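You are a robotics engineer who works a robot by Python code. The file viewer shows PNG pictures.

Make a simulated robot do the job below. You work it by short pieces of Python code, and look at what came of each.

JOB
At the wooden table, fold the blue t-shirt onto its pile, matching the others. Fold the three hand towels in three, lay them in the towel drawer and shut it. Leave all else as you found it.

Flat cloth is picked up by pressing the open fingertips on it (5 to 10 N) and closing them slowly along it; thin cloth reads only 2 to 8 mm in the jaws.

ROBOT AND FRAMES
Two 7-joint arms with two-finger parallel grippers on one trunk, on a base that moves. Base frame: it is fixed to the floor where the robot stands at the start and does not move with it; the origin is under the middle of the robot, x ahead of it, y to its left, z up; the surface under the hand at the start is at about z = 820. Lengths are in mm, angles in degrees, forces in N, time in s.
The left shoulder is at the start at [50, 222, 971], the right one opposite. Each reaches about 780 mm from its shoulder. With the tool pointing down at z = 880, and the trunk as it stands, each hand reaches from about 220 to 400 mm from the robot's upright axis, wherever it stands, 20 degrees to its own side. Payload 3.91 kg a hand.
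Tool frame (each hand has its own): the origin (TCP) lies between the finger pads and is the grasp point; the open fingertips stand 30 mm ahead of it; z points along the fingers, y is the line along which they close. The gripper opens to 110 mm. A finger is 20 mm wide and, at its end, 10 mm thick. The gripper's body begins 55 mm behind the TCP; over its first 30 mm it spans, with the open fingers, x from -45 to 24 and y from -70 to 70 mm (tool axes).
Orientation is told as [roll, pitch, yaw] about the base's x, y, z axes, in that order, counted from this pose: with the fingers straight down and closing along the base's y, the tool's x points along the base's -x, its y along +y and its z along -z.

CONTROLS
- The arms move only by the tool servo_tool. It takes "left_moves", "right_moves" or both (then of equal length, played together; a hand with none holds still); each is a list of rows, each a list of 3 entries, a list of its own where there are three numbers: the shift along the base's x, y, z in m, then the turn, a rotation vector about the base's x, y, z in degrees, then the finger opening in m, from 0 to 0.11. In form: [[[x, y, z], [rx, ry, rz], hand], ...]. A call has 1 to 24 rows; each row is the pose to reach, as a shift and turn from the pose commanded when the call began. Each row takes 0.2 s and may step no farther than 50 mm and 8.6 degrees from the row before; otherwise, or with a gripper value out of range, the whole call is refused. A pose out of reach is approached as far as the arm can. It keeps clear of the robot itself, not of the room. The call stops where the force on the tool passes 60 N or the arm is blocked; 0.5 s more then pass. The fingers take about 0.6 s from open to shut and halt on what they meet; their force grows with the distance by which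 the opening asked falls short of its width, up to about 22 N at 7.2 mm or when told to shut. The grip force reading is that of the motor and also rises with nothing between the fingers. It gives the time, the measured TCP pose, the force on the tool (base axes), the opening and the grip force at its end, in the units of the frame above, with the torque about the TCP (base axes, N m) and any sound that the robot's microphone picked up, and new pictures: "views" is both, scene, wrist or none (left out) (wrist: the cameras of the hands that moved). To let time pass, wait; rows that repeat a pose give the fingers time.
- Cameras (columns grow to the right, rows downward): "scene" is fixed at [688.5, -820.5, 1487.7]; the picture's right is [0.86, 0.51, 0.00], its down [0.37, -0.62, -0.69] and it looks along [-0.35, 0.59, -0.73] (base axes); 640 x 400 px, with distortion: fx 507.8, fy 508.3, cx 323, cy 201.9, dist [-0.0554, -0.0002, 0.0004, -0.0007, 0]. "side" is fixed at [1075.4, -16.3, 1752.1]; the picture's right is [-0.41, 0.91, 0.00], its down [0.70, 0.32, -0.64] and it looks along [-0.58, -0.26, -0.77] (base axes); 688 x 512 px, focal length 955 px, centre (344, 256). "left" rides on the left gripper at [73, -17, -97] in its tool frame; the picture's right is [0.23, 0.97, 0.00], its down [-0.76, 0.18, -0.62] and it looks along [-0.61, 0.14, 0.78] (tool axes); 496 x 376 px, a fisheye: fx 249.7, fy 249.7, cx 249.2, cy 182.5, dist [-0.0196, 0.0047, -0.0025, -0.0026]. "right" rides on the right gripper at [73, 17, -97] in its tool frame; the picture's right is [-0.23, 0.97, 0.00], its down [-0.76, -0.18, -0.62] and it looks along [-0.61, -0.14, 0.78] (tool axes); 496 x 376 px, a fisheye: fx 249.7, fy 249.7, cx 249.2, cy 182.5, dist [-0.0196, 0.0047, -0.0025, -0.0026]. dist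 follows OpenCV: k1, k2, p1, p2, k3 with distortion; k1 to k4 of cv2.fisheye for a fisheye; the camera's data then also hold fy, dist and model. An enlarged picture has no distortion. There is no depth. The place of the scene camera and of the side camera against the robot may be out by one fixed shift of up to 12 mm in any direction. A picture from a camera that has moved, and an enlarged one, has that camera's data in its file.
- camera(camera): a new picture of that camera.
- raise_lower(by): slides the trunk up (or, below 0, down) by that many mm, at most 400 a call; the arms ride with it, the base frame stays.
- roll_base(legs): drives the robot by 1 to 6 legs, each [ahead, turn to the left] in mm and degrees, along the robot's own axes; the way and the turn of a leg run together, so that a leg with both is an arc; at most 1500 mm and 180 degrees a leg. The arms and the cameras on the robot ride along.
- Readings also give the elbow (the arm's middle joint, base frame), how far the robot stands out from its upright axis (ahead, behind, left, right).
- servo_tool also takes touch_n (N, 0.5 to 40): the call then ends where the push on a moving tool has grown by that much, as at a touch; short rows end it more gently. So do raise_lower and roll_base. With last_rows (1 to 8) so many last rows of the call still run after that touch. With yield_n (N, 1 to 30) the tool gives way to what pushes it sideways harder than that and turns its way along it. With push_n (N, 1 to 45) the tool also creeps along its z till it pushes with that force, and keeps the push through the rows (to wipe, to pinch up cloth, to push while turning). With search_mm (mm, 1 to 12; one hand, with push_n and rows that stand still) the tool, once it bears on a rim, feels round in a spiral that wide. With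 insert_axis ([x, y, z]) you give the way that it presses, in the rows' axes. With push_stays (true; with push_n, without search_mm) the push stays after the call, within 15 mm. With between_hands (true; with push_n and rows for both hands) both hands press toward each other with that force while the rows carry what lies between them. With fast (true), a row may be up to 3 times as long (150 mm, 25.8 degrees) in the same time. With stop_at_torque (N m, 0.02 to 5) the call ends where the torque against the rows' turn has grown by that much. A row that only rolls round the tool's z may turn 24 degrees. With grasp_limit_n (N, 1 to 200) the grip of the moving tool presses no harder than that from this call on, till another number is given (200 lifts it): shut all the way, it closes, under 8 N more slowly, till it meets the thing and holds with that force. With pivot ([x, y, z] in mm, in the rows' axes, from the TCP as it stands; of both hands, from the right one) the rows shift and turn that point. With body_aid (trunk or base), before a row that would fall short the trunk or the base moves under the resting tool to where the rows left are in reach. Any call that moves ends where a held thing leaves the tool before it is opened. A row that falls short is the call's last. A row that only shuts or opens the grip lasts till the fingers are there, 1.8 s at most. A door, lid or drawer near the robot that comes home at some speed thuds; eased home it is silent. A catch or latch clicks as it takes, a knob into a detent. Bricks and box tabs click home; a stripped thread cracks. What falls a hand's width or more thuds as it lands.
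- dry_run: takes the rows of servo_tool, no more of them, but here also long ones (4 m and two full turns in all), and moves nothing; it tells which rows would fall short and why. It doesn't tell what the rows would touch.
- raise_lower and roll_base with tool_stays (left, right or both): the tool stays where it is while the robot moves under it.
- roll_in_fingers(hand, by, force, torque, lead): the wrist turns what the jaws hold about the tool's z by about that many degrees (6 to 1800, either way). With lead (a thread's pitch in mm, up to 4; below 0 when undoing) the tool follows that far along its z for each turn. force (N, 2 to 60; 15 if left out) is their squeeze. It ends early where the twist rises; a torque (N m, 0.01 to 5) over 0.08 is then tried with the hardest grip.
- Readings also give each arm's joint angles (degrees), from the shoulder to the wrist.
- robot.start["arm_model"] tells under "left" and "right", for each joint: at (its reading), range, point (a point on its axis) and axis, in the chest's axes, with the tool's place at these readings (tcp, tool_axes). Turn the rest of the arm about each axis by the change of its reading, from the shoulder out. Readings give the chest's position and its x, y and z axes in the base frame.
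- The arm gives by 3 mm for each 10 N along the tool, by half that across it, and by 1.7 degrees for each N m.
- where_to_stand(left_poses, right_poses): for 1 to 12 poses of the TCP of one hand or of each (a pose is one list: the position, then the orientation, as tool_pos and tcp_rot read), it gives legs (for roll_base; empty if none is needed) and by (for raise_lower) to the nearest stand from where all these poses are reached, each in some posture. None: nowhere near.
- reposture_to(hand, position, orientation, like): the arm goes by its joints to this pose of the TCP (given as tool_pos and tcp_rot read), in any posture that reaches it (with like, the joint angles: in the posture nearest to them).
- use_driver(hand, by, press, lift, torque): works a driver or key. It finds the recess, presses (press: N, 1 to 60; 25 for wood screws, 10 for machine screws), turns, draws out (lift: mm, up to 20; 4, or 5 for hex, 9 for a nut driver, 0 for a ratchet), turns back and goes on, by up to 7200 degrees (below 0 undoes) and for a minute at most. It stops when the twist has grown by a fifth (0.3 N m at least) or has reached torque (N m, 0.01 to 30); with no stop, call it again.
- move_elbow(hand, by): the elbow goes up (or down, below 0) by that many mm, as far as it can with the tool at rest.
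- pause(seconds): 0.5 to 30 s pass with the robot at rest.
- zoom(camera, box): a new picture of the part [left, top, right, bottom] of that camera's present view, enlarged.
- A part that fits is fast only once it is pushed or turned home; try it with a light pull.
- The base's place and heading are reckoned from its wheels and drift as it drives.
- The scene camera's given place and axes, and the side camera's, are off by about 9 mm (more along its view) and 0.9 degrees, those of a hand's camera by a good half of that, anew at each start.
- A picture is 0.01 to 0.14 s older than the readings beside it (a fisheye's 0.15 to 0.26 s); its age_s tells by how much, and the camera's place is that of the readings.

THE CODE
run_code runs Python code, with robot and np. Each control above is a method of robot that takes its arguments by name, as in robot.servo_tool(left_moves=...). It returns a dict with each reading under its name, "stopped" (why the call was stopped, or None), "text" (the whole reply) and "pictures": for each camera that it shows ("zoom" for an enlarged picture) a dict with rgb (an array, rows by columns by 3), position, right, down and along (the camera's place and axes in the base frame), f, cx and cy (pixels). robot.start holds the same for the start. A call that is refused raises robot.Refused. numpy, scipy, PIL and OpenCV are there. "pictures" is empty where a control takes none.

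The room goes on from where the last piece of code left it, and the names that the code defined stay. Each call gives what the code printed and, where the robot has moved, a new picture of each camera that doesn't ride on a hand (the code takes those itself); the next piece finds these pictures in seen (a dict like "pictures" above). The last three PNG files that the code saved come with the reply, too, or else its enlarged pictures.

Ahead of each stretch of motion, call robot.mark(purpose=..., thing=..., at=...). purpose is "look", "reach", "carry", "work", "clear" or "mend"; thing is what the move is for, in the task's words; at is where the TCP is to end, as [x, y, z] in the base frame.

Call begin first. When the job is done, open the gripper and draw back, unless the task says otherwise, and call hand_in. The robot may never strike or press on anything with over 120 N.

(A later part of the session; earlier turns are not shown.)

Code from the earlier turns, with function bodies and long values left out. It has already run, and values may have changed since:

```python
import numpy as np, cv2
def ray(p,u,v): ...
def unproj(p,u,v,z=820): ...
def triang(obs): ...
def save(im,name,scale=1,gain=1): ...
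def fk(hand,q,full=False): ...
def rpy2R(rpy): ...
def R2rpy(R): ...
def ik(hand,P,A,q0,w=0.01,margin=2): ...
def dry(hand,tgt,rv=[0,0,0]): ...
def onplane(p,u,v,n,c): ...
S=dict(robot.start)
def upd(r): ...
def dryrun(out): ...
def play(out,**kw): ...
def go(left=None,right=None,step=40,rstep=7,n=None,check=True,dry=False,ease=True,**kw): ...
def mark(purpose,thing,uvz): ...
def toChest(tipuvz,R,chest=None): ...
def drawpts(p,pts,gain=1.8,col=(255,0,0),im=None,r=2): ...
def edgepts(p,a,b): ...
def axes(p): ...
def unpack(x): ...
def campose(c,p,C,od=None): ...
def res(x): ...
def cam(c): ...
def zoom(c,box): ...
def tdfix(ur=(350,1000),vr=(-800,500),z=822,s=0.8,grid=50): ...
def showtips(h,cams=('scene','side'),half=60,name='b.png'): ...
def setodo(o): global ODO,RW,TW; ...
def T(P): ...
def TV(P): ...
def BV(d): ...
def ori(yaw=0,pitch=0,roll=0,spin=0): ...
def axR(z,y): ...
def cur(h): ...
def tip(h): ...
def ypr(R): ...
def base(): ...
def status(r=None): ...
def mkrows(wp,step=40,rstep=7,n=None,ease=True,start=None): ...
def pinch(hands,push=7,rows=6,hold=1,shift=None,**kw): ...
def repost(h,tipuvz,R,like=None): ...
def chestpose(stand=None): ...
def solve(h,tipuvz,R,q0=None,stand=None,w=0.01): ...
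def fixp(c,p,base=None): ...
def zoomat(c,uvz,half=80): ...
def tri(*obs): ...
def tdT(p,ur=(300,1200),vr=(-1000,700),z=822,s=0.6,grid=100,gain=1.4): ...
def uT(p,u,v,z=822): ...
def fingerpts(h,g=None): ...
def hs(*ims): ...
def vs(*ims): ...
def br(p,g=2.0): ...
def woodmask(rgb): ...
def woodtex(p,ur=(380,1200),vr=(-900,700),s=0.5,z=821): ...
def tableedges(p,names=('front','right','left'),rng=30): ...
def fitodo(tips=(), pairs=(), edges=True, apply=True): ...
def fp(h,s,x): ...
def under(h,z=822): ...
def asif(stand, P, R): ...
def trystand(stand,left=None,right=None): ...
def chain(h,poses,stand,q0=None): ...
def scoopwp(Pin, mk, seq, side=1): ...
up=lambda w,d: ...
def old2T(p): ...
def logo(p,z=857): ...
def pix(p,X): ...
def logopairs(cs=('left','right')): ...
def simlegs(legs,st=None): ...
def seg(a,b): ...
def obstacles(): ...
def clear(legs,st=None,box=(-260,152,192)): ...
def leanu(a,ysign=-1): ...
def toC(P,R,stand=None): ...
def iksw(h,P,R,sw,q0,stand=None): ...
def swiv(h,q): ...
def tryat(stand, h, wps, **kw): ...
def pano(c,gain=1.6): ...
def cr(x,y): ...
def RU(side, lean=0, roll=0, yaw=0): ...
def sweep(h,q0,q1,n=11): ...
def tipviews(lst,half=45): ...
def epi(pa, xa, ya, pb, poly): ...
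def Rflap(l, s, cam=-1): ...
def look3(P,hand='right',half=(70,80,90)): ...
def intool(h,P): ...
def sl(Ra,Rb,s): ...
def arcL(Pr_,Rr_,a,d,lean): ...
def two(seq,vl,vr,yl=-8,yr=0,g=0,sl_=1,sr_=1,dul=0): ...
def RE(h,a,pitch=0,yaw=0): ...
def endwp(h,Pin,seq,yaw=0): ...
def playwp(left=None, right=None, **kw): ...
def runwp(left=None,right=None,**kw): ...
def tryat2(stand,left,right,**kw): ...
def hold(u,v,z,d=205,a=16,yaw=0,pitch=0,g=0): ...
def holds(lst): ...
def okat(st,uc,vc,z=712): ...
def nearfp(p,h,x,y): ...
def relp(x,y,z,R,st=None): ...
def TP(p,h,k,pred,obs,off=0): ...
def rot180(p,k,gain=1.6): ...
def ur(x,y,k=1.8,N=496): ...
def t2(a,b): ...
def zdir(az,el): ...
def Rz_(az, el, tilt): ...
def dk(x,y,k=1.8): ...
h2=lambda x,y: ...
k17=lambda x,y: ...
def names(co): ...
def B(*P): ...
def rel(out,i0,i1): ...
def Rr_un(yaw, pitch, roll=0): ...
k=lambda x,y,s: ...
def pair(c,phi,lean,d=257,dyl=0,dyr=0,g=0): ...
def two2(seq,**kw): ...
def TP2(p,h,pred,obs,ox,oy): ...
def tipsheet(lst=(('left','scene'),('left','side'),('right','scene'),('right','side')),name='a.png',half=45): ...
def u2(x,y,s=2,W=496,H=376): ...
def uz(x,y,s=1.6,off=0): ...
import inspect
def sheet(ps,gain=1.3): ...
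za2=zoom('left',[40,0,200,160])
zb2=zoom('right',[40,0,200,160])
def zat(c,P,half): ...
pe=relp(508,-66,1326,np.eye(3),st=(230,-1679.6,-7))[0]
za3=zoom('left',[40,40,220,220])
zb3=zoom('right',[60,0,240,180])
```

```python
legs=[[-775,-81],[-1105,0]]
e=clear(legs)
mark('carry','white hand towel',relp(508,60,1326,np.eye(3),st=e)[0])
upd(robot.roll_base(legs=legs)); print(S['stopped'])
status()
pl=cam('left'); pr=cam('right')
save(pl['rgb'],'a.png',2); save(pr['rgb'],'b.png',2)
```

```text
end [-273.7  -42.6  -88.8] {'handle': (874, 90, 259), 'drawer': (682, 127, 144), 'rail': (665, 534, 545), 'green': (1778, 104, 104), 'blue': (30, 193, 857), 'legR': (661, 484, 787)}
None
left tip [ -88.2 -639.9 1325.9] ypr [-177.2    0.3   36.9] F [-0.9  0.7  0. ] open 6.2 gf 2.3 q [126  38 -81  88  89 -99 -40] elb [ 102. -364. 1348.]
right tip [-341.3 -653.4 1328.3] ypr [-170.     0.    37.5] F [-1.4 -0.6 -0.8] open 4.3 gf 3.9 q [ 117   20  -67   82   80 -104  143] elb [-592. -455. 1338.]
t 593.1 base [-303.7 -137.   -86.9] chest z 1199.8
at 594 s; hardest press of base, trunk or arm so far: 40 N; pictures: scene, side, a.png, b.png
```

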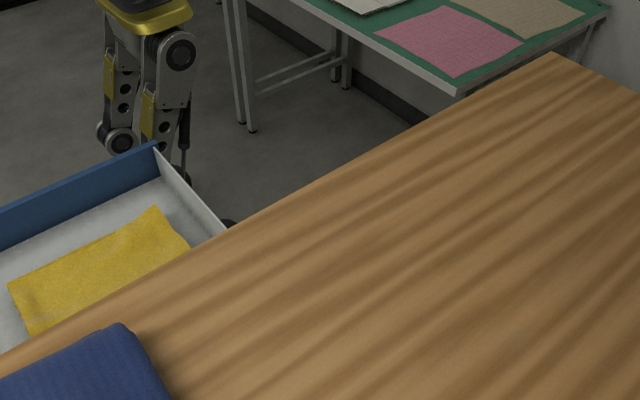

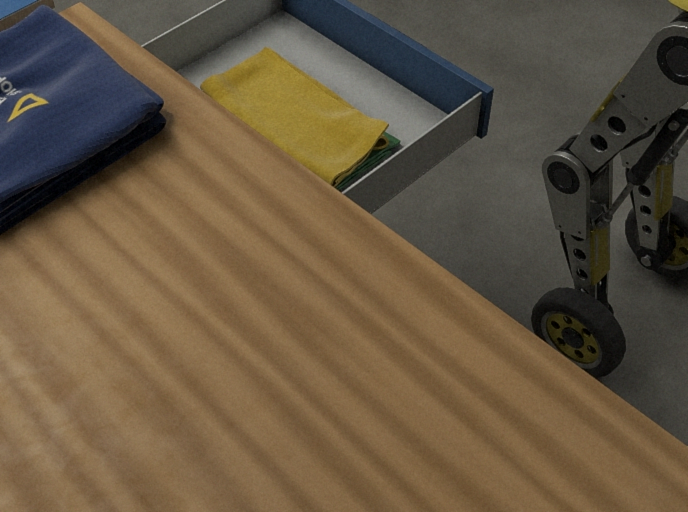

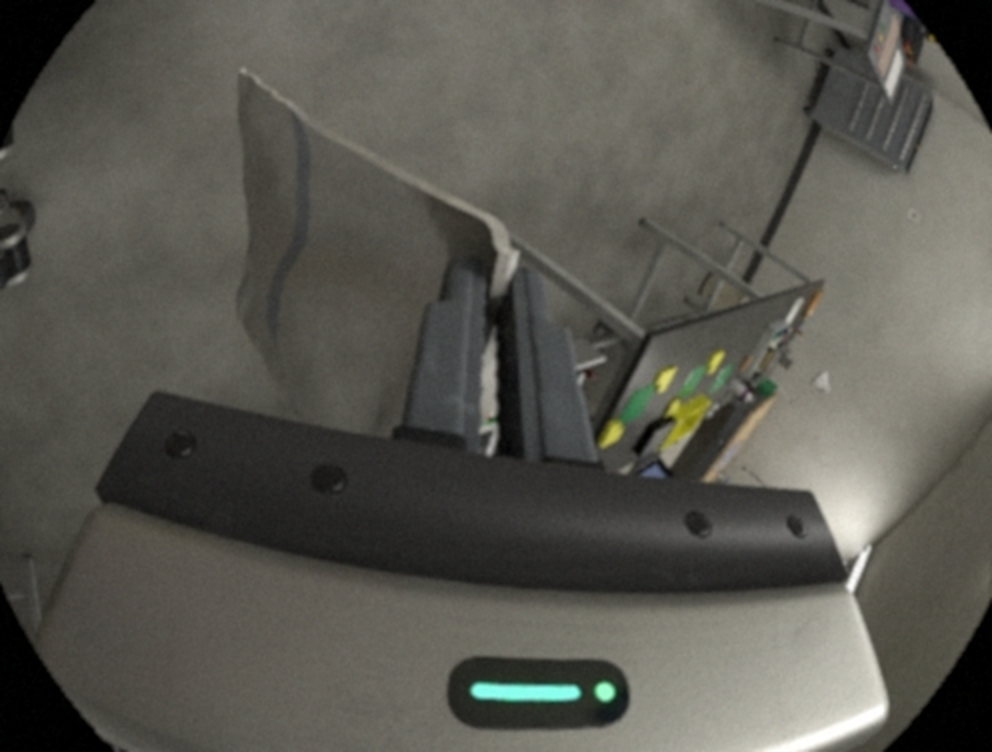

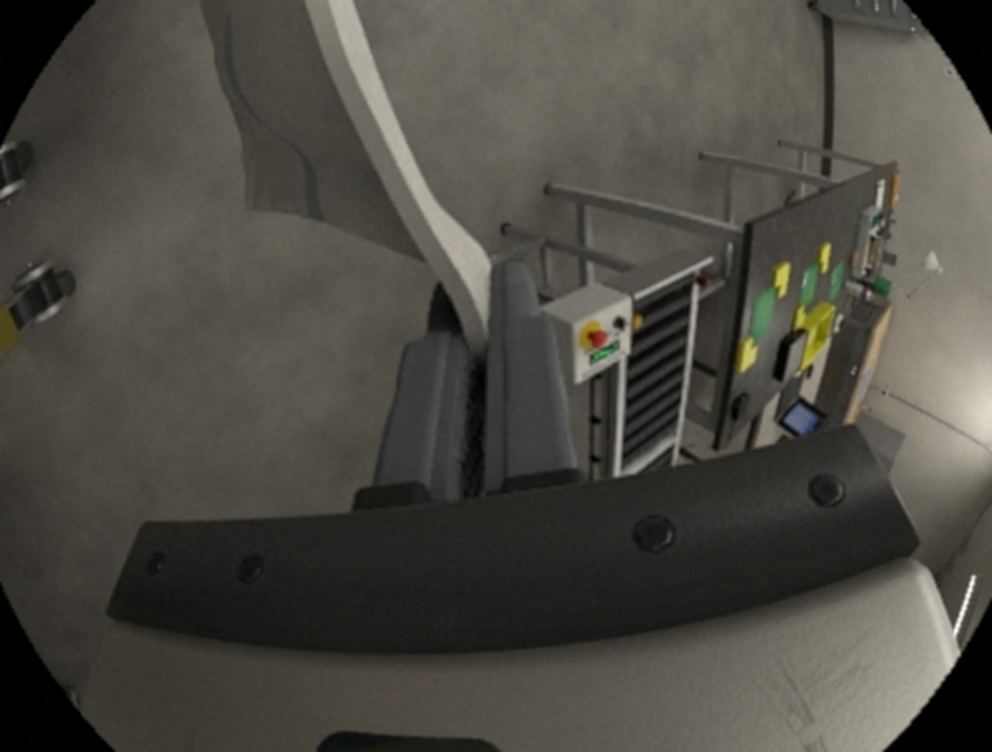

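```python
sc=cam('scene'); sd=cam('side')
for px in [(0,0),(0,100),(0,200),(135,28),(242,124),(252,132),(60,60)]: print(px,uT(sc,*px,0))
print('hub',uT(sd,572,337,100),uT(sd,572,337,90), 'tyre bottom',uT(sd,600,375,0))
print(S['stands out'])
for legs in ([[-130,30],[0,57]],[[-125,0],[0,87]],[[-130,20],[60,70]],[[-150,25],[70,65]]):
    e=clear(legs); clear([[275-e[0],-e[2]]],st=e)
```

```text
(0, 0) [-2938.2  -173.2     0. ]
(0, 100) [-1709.2  -473.9     0. ]
(0, 200) [-968.4 -661.2    0. ]
(135, 28) [-1977.5   378.      0. ]
(242, 124) [-779.8  386.     0. ]
(252, 132) [-700.6  390.4    0. ]
(60, 60) [-1897.3  -103.5     0. ]
hub [-123.4 -102.1  100. ] [-130.3 -105.    90. ] tyre bottom [-155.1  -28.8    0. ]
[520.0, 290.0, 460.0, 380.0]
end [-343.7  -14.8    0.1] {'handle': (196, 248, 308), 'drawer': (163, 151, 252), 'rail': (571, 552, 657), 'green': (192, 17, 148), 'blue': (804, 850, 916), 'legR': (739, 781, 852)}
end [275.  -14.2   0. ] {'handle': (308, 224, 224), 'drawer': (252, 29, 29), 'rail': (657, 38, 38), 'green': (148, 147, 147), 'blue': (916, 674, 674), 'legR': (852, 594, 594)}
end [-310.5  -12.2    0.1] {'handle': (196, 236, 288), 'drawer': (163, 165, 219), 'rail': (571, 531, 624), 'green': (192, 14, 145), 'blue': (804, 842, 896), 'legR': (739, 776, 830)}
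end [275.  -11.5  -0. ] {'handle': (288, 226, 226), 'drawer': (219, 31, 31), 'rail': (624, 38, 38), 'green': (145, 144, 145), 'blue': (896, 676, 676), 'legR': (830, 596, 596)}
end [-285.2  -40.8    3.1] {'handle': (196, 247, 251), 'drawer': (163, 154, 182), 'rail': (571, 545, 590), 'green': (192, 20, 166), 'blue': (804, 849, 858), 'legR': (739, 781, 791)}
end [274.7 -25.5   0. ] {'handle': (251, 209, 213), 'drawer': (182, 15, 18), 'rail': (590, 38, 38), 'green': (166, 157, 158), 'blue': (858, 663, 663), 'legR': (791, 583, 583)}
end [-286.   -26.2    3.1] {'handle': (196, 248, 263), 'drawer': (163, 154, 184), 'rail': (571, 555, 590), 'green': (192, 0, 151), 'blue': (804, 851, 869), 'legR': (739, 783, 803)}
end [274.7 -10.9   0. ] {'handle': (263, 224, 227), 'drawer': (184, 30, 32), 'rail': (590, 38, 38), 'green': (151, 143, 144), 'blue': (869, 677, 677), 'legR': (803, 597, 597)}
at 598 s; hardest press of base, trunk or arm so far: 40 N; pictures: none, as the robot has not moved
```

```python
legs=[[-135,30],[0,58],[215,0]]
e=clear(legs)
mark('carry','white hand towel',relp(508,60,1326,np.eye(3),st=e)[0])
upd(robot.roll_base(legs=legs)); print(S['stopped'])
status()
pl=cam('left'); pr=cam('right')
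save(pl['rgb'],'a.png',2); save(pr['rgb'],'b.png',2)
```

```text
end [-130.2   -5.9    1.1] {'handle': (196, 235, 235), 'drawer': (163, 52, 52), 'rail': (571, 441, 441), 'green': (192, 12, 136), 'blue': (804, 796, 796), 'legR': (739, 722, 722)}
None
left tip [ 388.6  155.6 1326.2] ypr [-91.9   0.3  36.9] F [-0.9  0.3  0. ] open 6.2 gf 2.9 q [126  38 -81  88  89 -99 -40] elb [ 129.  367. 1347.]
right tip [ 382.2  -97.3 1328.2] ypr [-84.6   0.   37.5] F [-0.1 -1.1  0.5] open 4.3 gf 3.8 q [ 117   20  -67   82   80 -104  143] elb [ 165. -332. 1338.]
t 604.3 base [-125.7  -17.4   -1.6] chest z 1199.8
at 606 s; hardest press of base, trunk or arm so far: 40 N; pictures: scene, side, a.png, b.png
```

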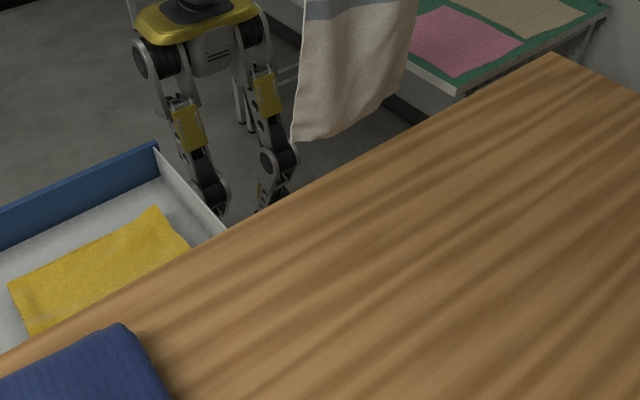

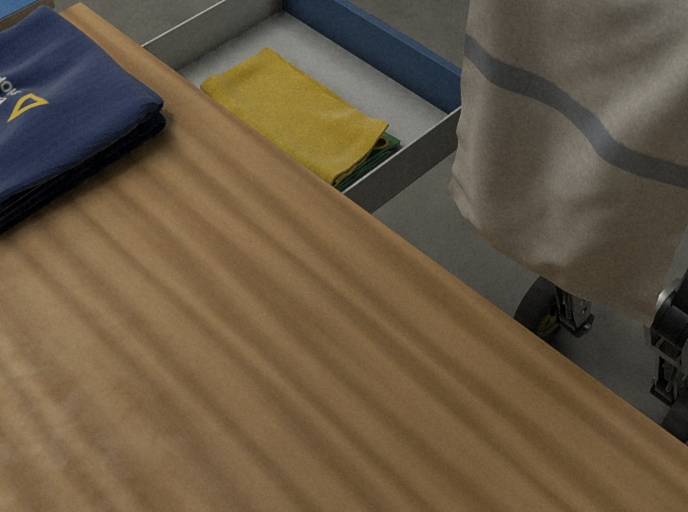

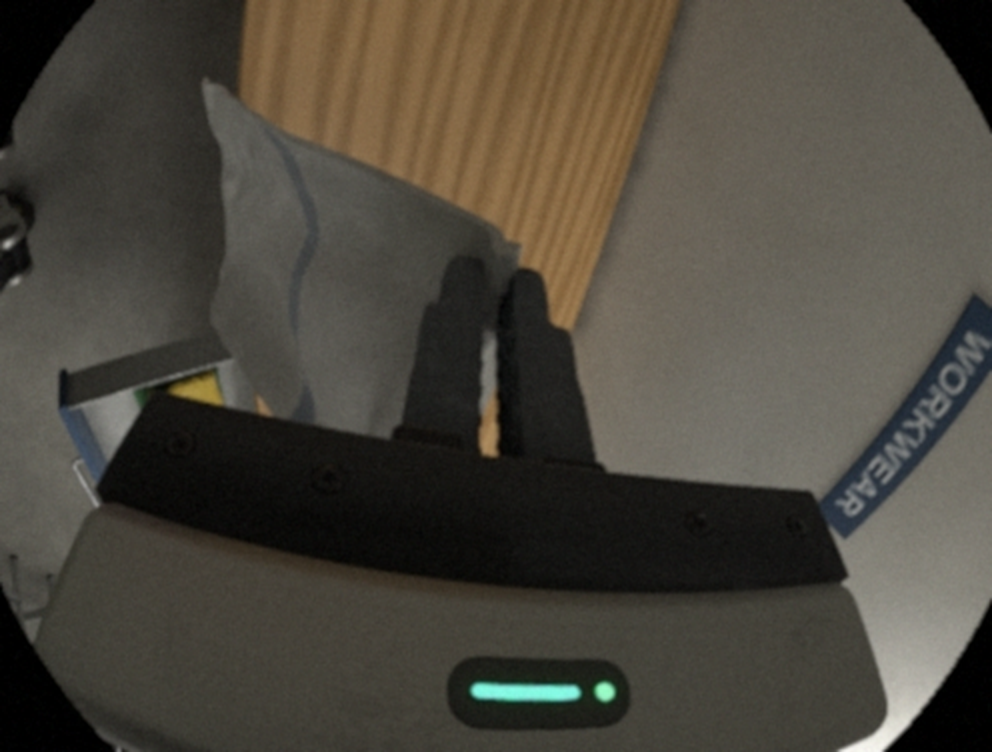

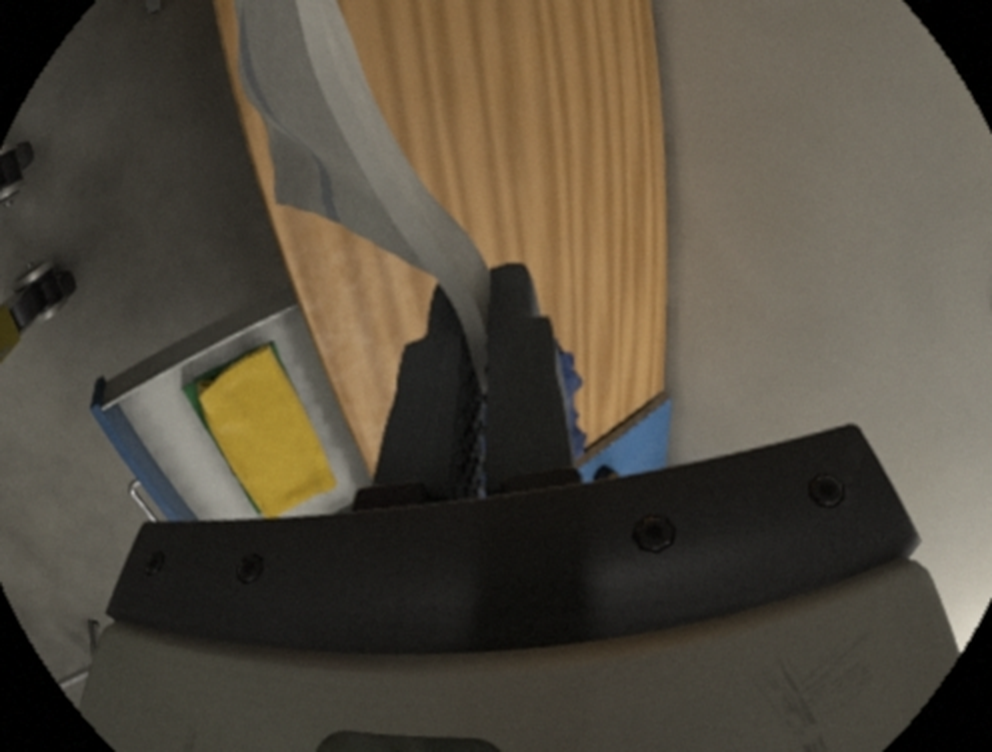

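```python
print('panel',uT(pr,*h2(92,407),790),uT(pl,*h2(59,408),790))
print('edge',uT(pr,*h2(214,2),820),uT(pr,*h2(300,305),820),uT(pr,*h2(374,472),820),uT(pl,*h2(245,2),820),uT(pl,*h2(239,92),820))
print('back corner',uT(pr,*h2(666,392),820))
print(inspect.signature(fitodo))
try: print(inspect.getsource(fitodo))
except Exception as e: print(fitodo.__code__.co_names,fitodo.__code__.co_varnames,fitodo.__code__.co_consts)
```

```text
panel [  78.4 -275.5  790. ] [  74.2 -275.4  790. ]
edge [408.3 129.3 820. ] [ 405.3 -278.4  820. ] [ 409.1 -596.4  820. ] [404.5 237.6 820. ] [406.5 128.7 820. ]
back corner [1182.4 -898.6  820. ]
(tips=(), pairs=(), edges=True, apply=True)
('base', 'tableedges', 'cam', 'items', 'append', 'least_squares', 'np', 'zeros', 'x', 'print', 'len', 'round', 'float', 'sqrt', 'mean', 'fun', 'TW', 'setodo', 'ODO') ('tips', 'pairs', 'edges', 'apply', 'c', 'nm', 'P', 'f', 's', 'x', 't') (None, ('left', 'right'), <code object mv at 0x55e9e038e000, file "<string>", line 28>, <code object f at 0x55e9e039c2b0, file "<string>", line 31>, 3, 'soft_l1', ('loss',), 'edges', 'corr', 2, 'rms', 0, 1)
at 606 s; hardest press of base, trunk or arm so far: 40 N; pictures: none, as the robot has not moved
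```

```python
z1=zoom('scene',[270,0,430,160]); z2=zoom('side',[428,80,688,340])
save(z1['rgb'],'a.png',1.5,1.3); save(z2['rgb'],'b.png',1.5,1.6)
print(z1['rgb'].shape,z2['rgb'].shape)
```

```text
(397, 640, 3) (512, 688, 3)
at 610 s; hardest press of base, trunk or arm so far: 40 N; pictures: a.png, b.png
```

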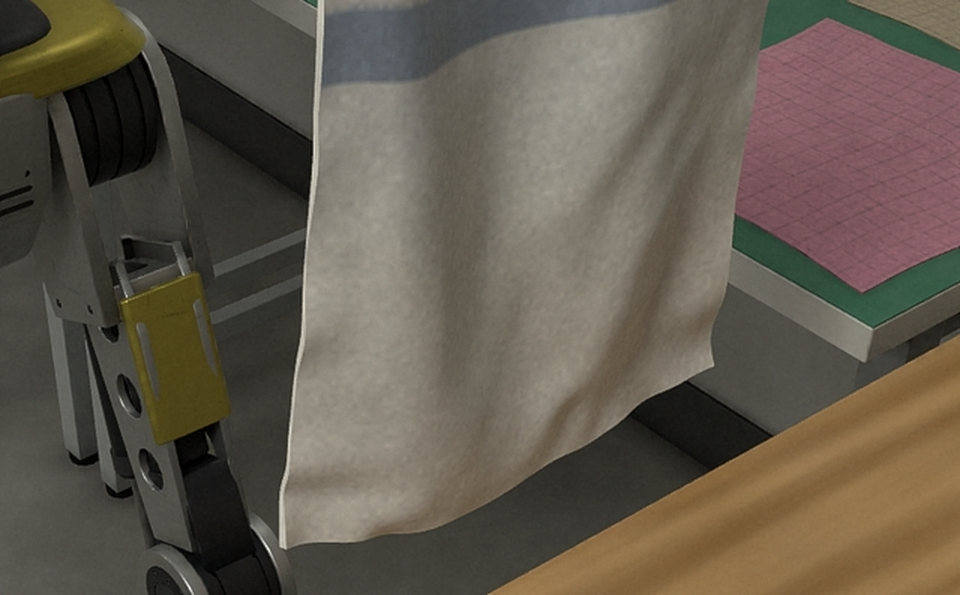

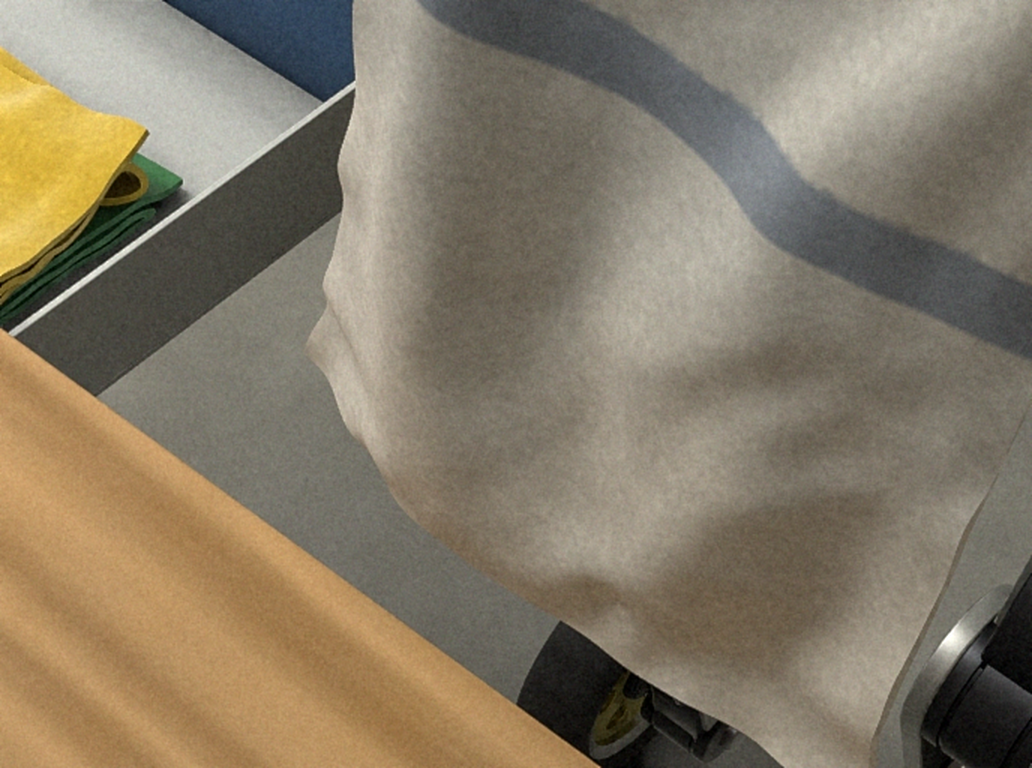

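```python
print('BR',tri((z1,283/1.5,547/1.5),(z2,306/1.5,347/1.5)))
print('BL',tri((z1,713/1.5,366/1.5),(sd,655,345)), tri((z1,713/1.5,366/1.5),(pl,*h2(205,80))))
print('BR2',tri((z1,283/1.5,547/1.5),(pr,*h2(277,204))))
legs=[[398,1.8]]
e=clear(legs)
mark('carry','white hand towel',relp(508,60,1326,np.eye(3),st=e)[0])
upd(robot.roll_base(legs=legs)); print(S['stopped'])
status()
pl=cam('left'); pr=cam('right')
save(pl['rgb'],'a.png',2); save(pr['rgb'],'b.png',2)
```

```text
BR (array([ 365.1, -113.2,  886.6]), array([1.8, 1.8]))
BL (array([357.9, 190.9, 866.7]), array([9.2, 9.2])) (array([369.5, 164.5, 877.4]), array([13.8, 13.8]))
BR2 (array([ 400.5, -129.8,  916.8]), array([5.9, 5.9]))
end [272.3 -22.1   0.2] {'handle': (216, 215, 215), 'drawer': (44, 20, 20), 'rail': (433, 41, 41), 'green': (143, 146, 155), 'blue': (782, 667, 667), 'legR': (709, 586, 586)}
None
left tip [ 766.6  170.6 1326.8] ypr [-89.8   0.3  37. ] F [-1.8 -1.2 -0.5] open 6.2 gf 3.0 q [126  38 -81  88  89 -99 -41] elb [ 501.  373. 1347.]
right tip [ 769.3  -82.4 1328.9] ypr [-82.5   0.   37.5] F [0.9 0.1 0.6] open 4.3 gf 3.2 q [ 117   20  -67   82   80 -104  143] elb [ 562. -324. 1338.]
t 613.1 base [258.8 -20.1   0.5] chest z 1199.9
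at 615 s; hardest press of base, trunk or arm so far: 40 N; pictures: scene, side, a.png, b.png
```

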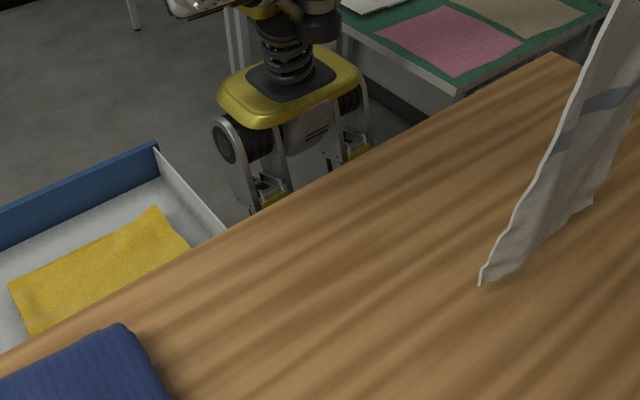

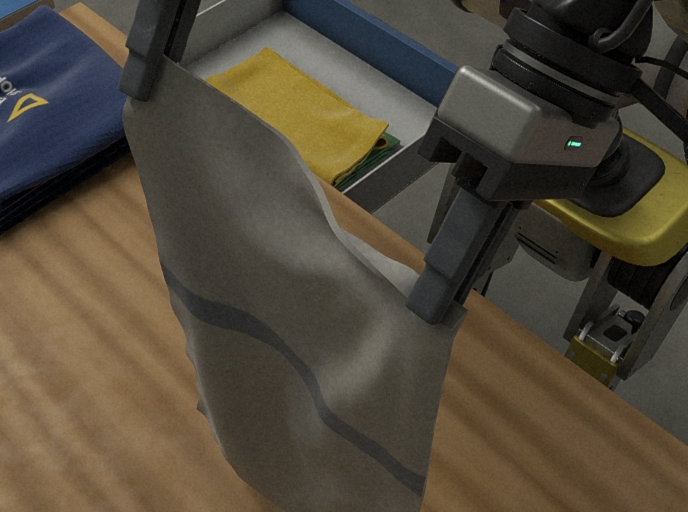

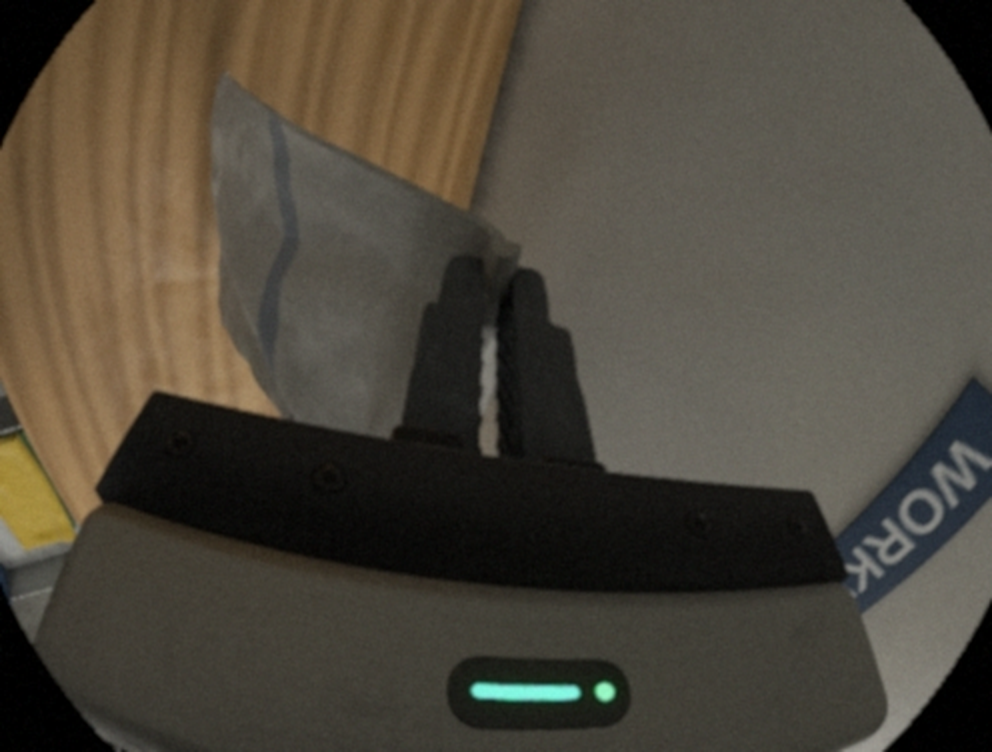

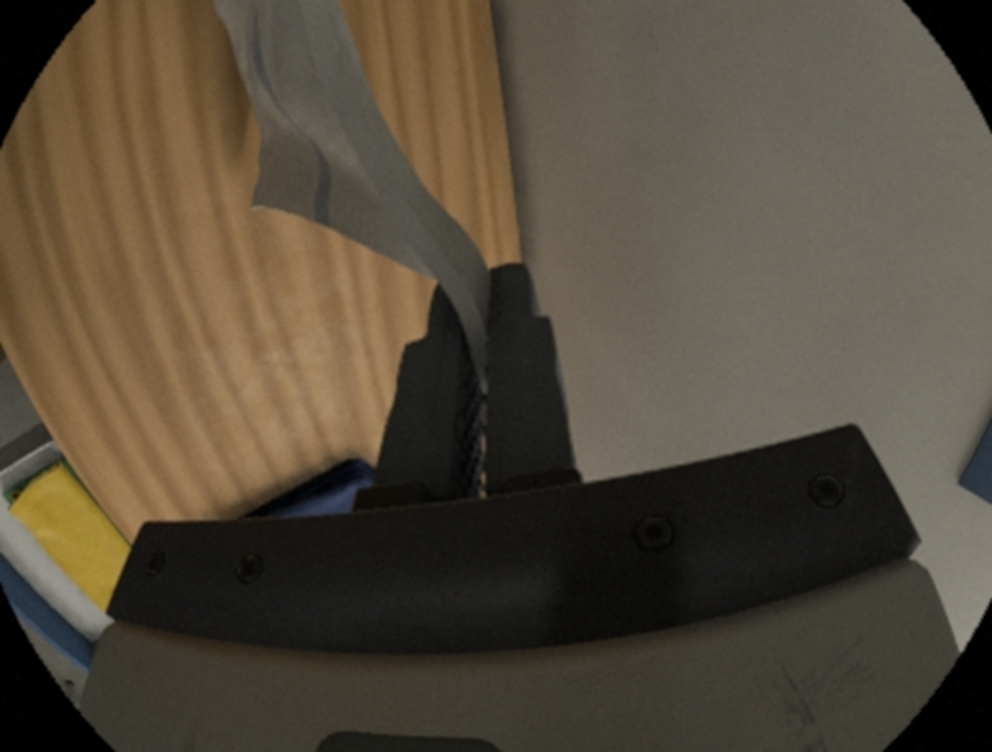

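```python
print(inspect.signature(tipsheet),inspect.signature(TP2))
try:
    tv=tipsheet()
except Exception as e: print('err',e)
z1=zoom('side',[60,20,500,350]); save(z1['rgb'],'b.png',1.5,1.9)
```

```text
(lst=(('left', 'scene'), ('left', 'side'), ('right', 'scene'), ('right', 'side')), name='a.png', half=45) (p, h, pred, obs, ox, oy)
at 620 s; hardest press of base, trunk or arm so far: 40 N; pictures: a.png, b.png
```

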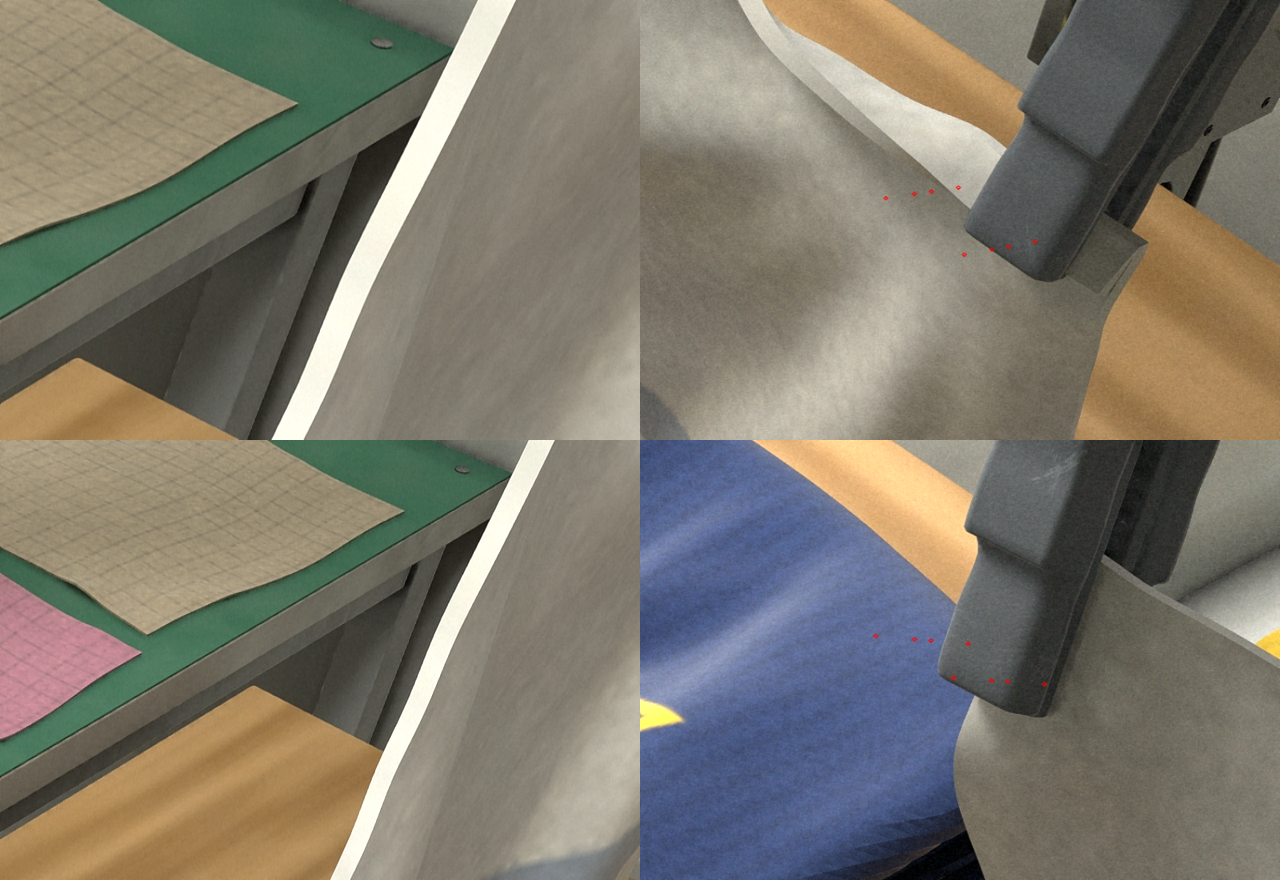

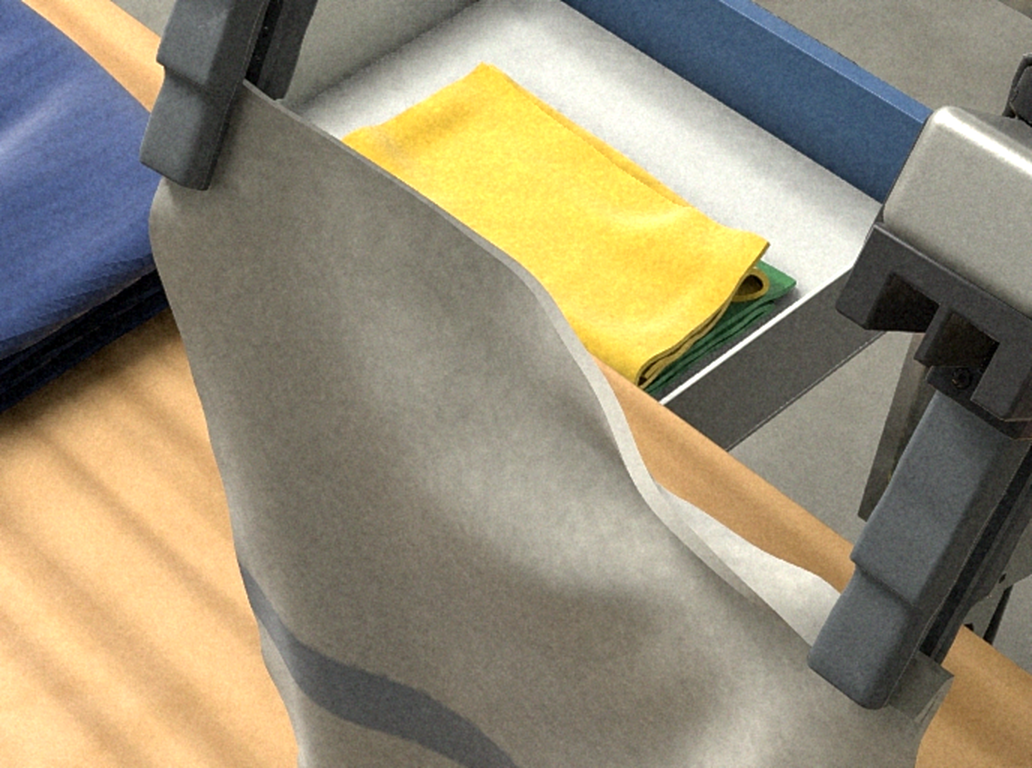

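```python
tips_=[TP2(tv[1],'left',(886,198),(966,233),640,0),TP2(tv[1],'left',(964,254),(1042,285),640,0),
       TP2(tv[3],'right',(876,636),(939,675),640,440),TP2(tv[3],'right',(953,678),(1012,714),640,440)]
fitodo(tips=tips_,edges=True)
status()
```

```text
edges [] corr [-2.   9.3  0.7] rms 0.38
left tip [ 762.   186.5 1326.8] ypr [-89.    0.3  37. ] F [-1.8 -1.2 -0.5] open 6.2 gf 3.0 q [126  38 -81  88  89 -99 -41] elb [ 494.  385. 1347.]
right tip [ 768.   -66.5 1328.9] ypr [-81.7  -0.   37.5] F [0.9 0.1 0.6] open 4.3 gf 3.2 q [ 117   20  -67   82   80 -104  143] elb [ 564. -311. 1338.]
t 613.1 base [256.8 -10.7   1.3] chest z 1199.9
at 620 s; hardest press of base, trunk or arm so far: 40 N; pictures: none, as the robot has not moved
```

```python
def two3(seq,**kw): return two(seq,127,-128,yl=0,yr=8,sl_=-1,sr_=-1,**kw)
hang=[(850,1284,35)]
lay=[(848,1272,35),(838,1255,33),(776,1216,28),(701,1176,18),(598,1100,2),(554,1024,-10),(528,976,-14)]
go(**two3(hang+lay),step=40,dry=True)
mark('carry','white hand towel',(850,-128,1284))
r=go(**two3(hang),step=17)
status()
```

```text
16 rows: every row is in reach
left tip [ 851.1  126.8 1283.7] ypr [-90.    0.2  35. ] F [-1.9 -1.1  0.2] open 6.2 gf 2.6 q [118  23 -83  69  83 -91 -46] elb [ 548.  314. 1336.]
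right tip [ 851.7 -127.9 1283.6] ypr [-81.7   0.1  35.2] F [-2.1 -0.8  0.8] open 4.3 gf 3.8 q [110  24 -68  72  75 -97 128] elb [ 574. -332. 1302.]
t 622.2 base [257.7 -16.    1. ] chest z 1199.8
at 623 s; hardest press of base, trunk or arm so far: 40 N; pictures: scene, side
```

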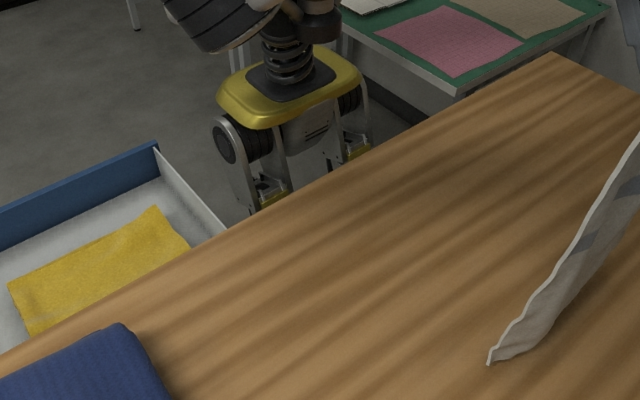

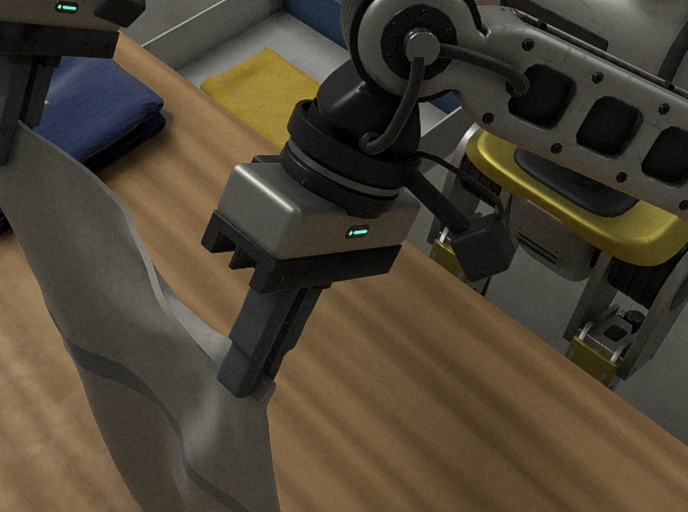

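```python
sc=cam('scene'); pr=cam('right'); pl=cam('left')
save(pl['rgb'],'b.png',2); save(pr['rgb'],'c.png',2)
mark('work','white hand towel',(528,-128,976))
r=go(**two3(lay),step=28)
status()
pl=cam('left'); pr=cam('right')
save(np.hstack([rot180(pl)['rgb'] if isinstance(rot180(pl),dict) else rot180(pl),pr['rgb']]) if False else np.hstack([pl['rgb'],pr['rgb']]),'a.png',1.5)
```

```text
left tip [526.9 127.  976.5] ypr [-89.6  -0.2 -14.2] F [ 0.3 -0.5 -0.6] open 6.2 gf 3.4 q [ 93  44 -95 128 104 -88  -8] elb [ 524.  410. 1209.]
right tip [ 527.4 -127.8  976.1] ypr [-82.1  -0.1 -14.2] F [ 0.3 -0.8 -1.1] open 4.3 gf 3.9 q [ 93  41 -95 128 104 -88 170] elb [ 554. -407. 1209.]
t 628.4 base [257.7 -16.    1. ] chest z 1199.9
at 629 s; hardest press of base, trunk or arm so far: 40 N; pictures: scene, side, b.png, c.png, a.png
```

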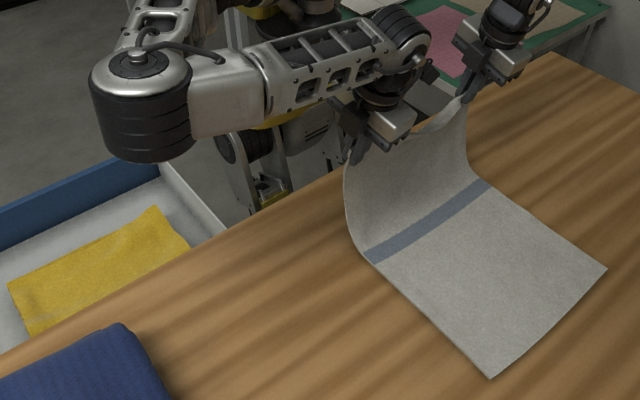

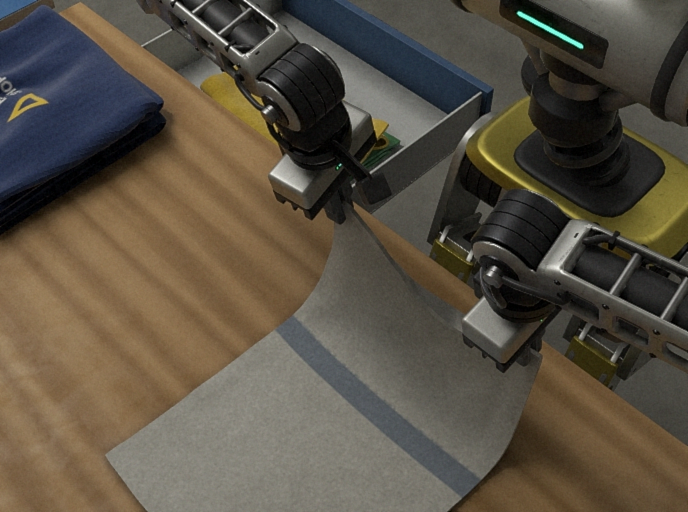

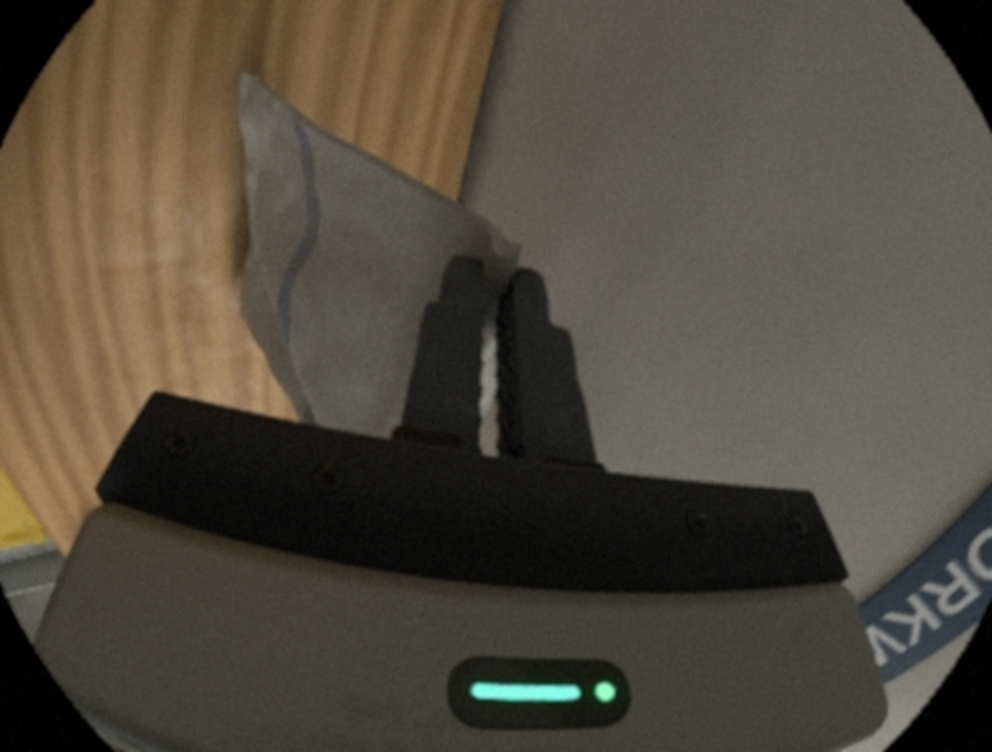

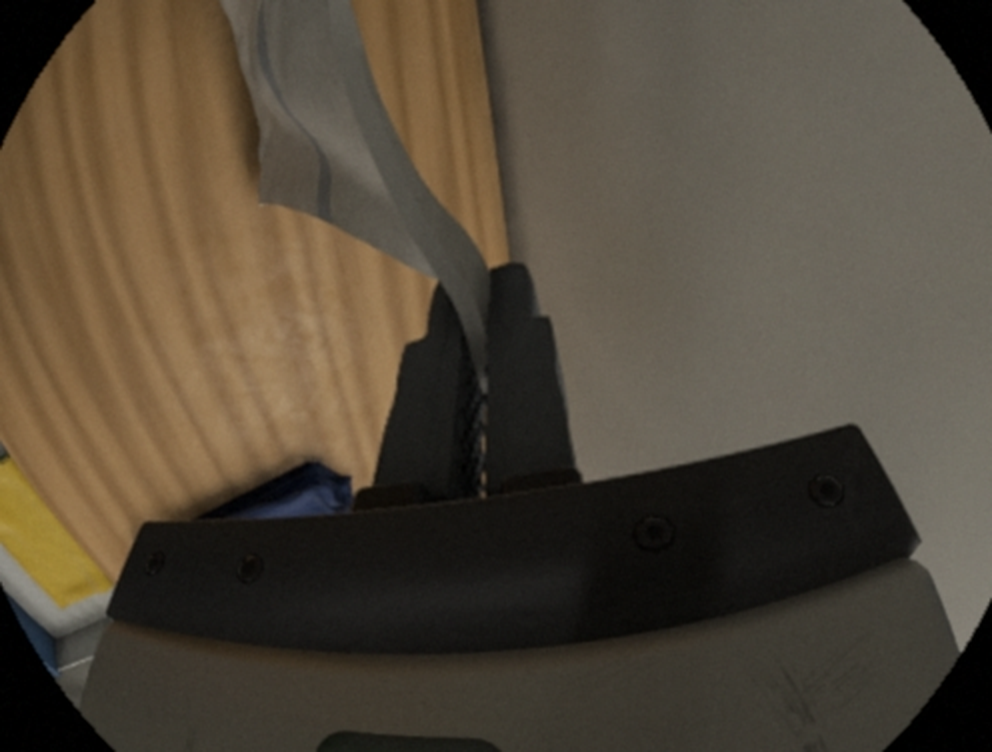

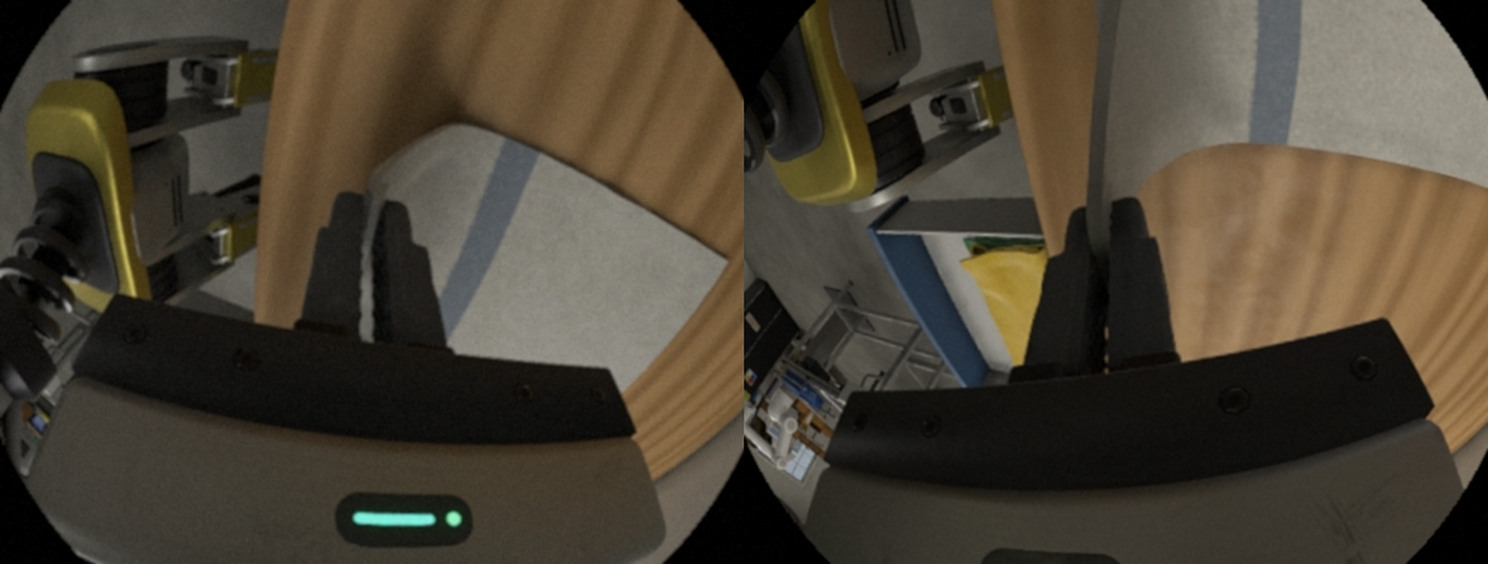

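```python
sc=cam('scene'); sd=cam('side')
print('far R',uT(sc,490,379,823),uT(sd,106,455,823))
print('far L',uT(sc,607,268,823),uT(pl,728/1.5,261/1.5,823))
print('stripe R',uT(sc,362,254,825),uT(sc,372,264,825),uT(sd,292,316,825),uT(sd,277,329,825))
print('stripe L',uT(sc,479,177,825),uT(sc,490,186,825),uT(sd,481,481,825),uT(sd,462,498,825), uT(pl,508/1.5,139/1.5,825),uT(pl,539/1.5,153/1.5,825))
z1=zoom('scene',[300,70,620,390]); save(z1['rgb'],'a.png',1.6,1.5)
```

```text
far R [ 853.7 -150.2  823. ] [ 852.3 -152.4  823. ]
far L [855.  149.5 823. ] [861.6 146.3 823. ]
stripe R [ 587.  -146.7  825. ] [ 611.9 -147.5  825. ] [ 587.4 -146.3  825. ] [ 612.8 -144.8  825. ]
stripe L [586.9 148.  825. ] [615.2 145.3 825. ] [590.3 149.4 825. ] [619. 148. 825.] [593.5 147.3 825. ] [620.1 146.8 825. ]
at 629 s; hardest press of base, trunk or arm so far: 40 N; pictures: a.png
```

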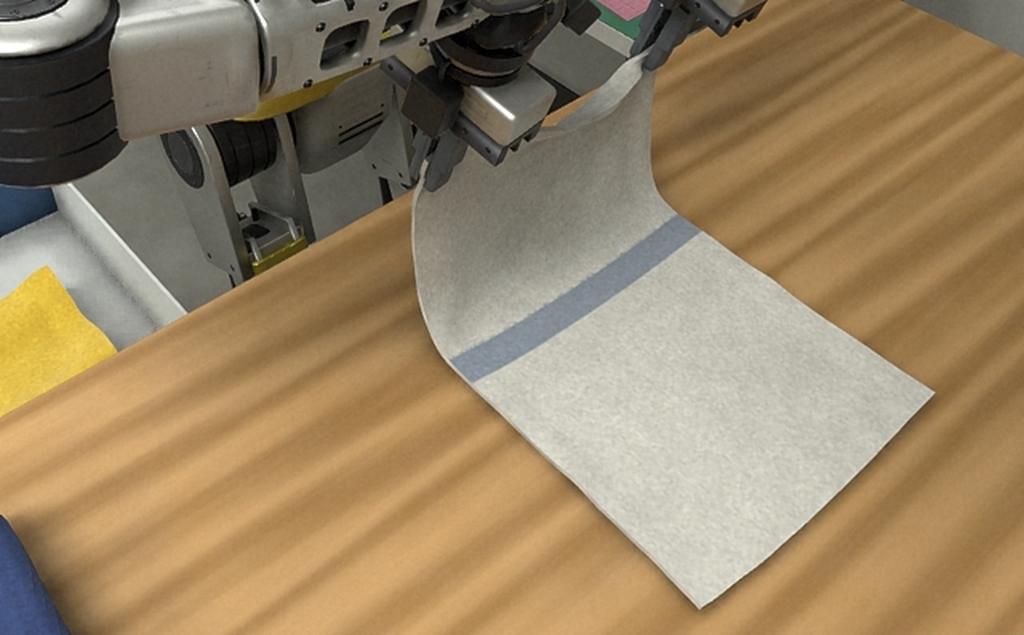

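```python
def onv(p,x,y,v):
    A=uT(p,x,y,800); B_=uT(p,x,y,1000); t=(v-A[1])/(B_[1]-A[1]); return A+t*(B_-A)
z2=zoom('scene',[320,130,420,280]); save(z2['rgb'],'a.png',1.6,1.6)
z3=zoom('side',[400,290,620,512]); save(z3['rgb'],'b.png',1.5,1.8)
z4=zoom('side',[240,170,440,350]); save(z4['rgb'],'c.png',1.5,1.8)
pts=[(465,372),(447,358),(432,335),(420,300),(414,260),(412,220),(416,195)]
vs=[-147,-147,-146,-145,-144,-142,-140]
C=np.array([onv(z1,x/1.6,y/1.6,v) for (x,y),v in zip(pts,vs)]); print(C, np.linalg.norm(np.diff(C,axis=0),axis=1).sum())
```

```text
[[ 607.1 -147.   832.1]
 [ 585.2 -147.   828.5]
 [ 564.1 -146.   837.7]
 [ 545.4 -145.   864.8]
 [ 534.  -144.   902.9]
 [ 526.7 -142.   941.1]
 [ 527.5 -140.   967.2]] 183.086958136254
at 629 s; hardest press of base, trunk or arm so far: 40 N; pictures: a.png, b.png, c.png
```

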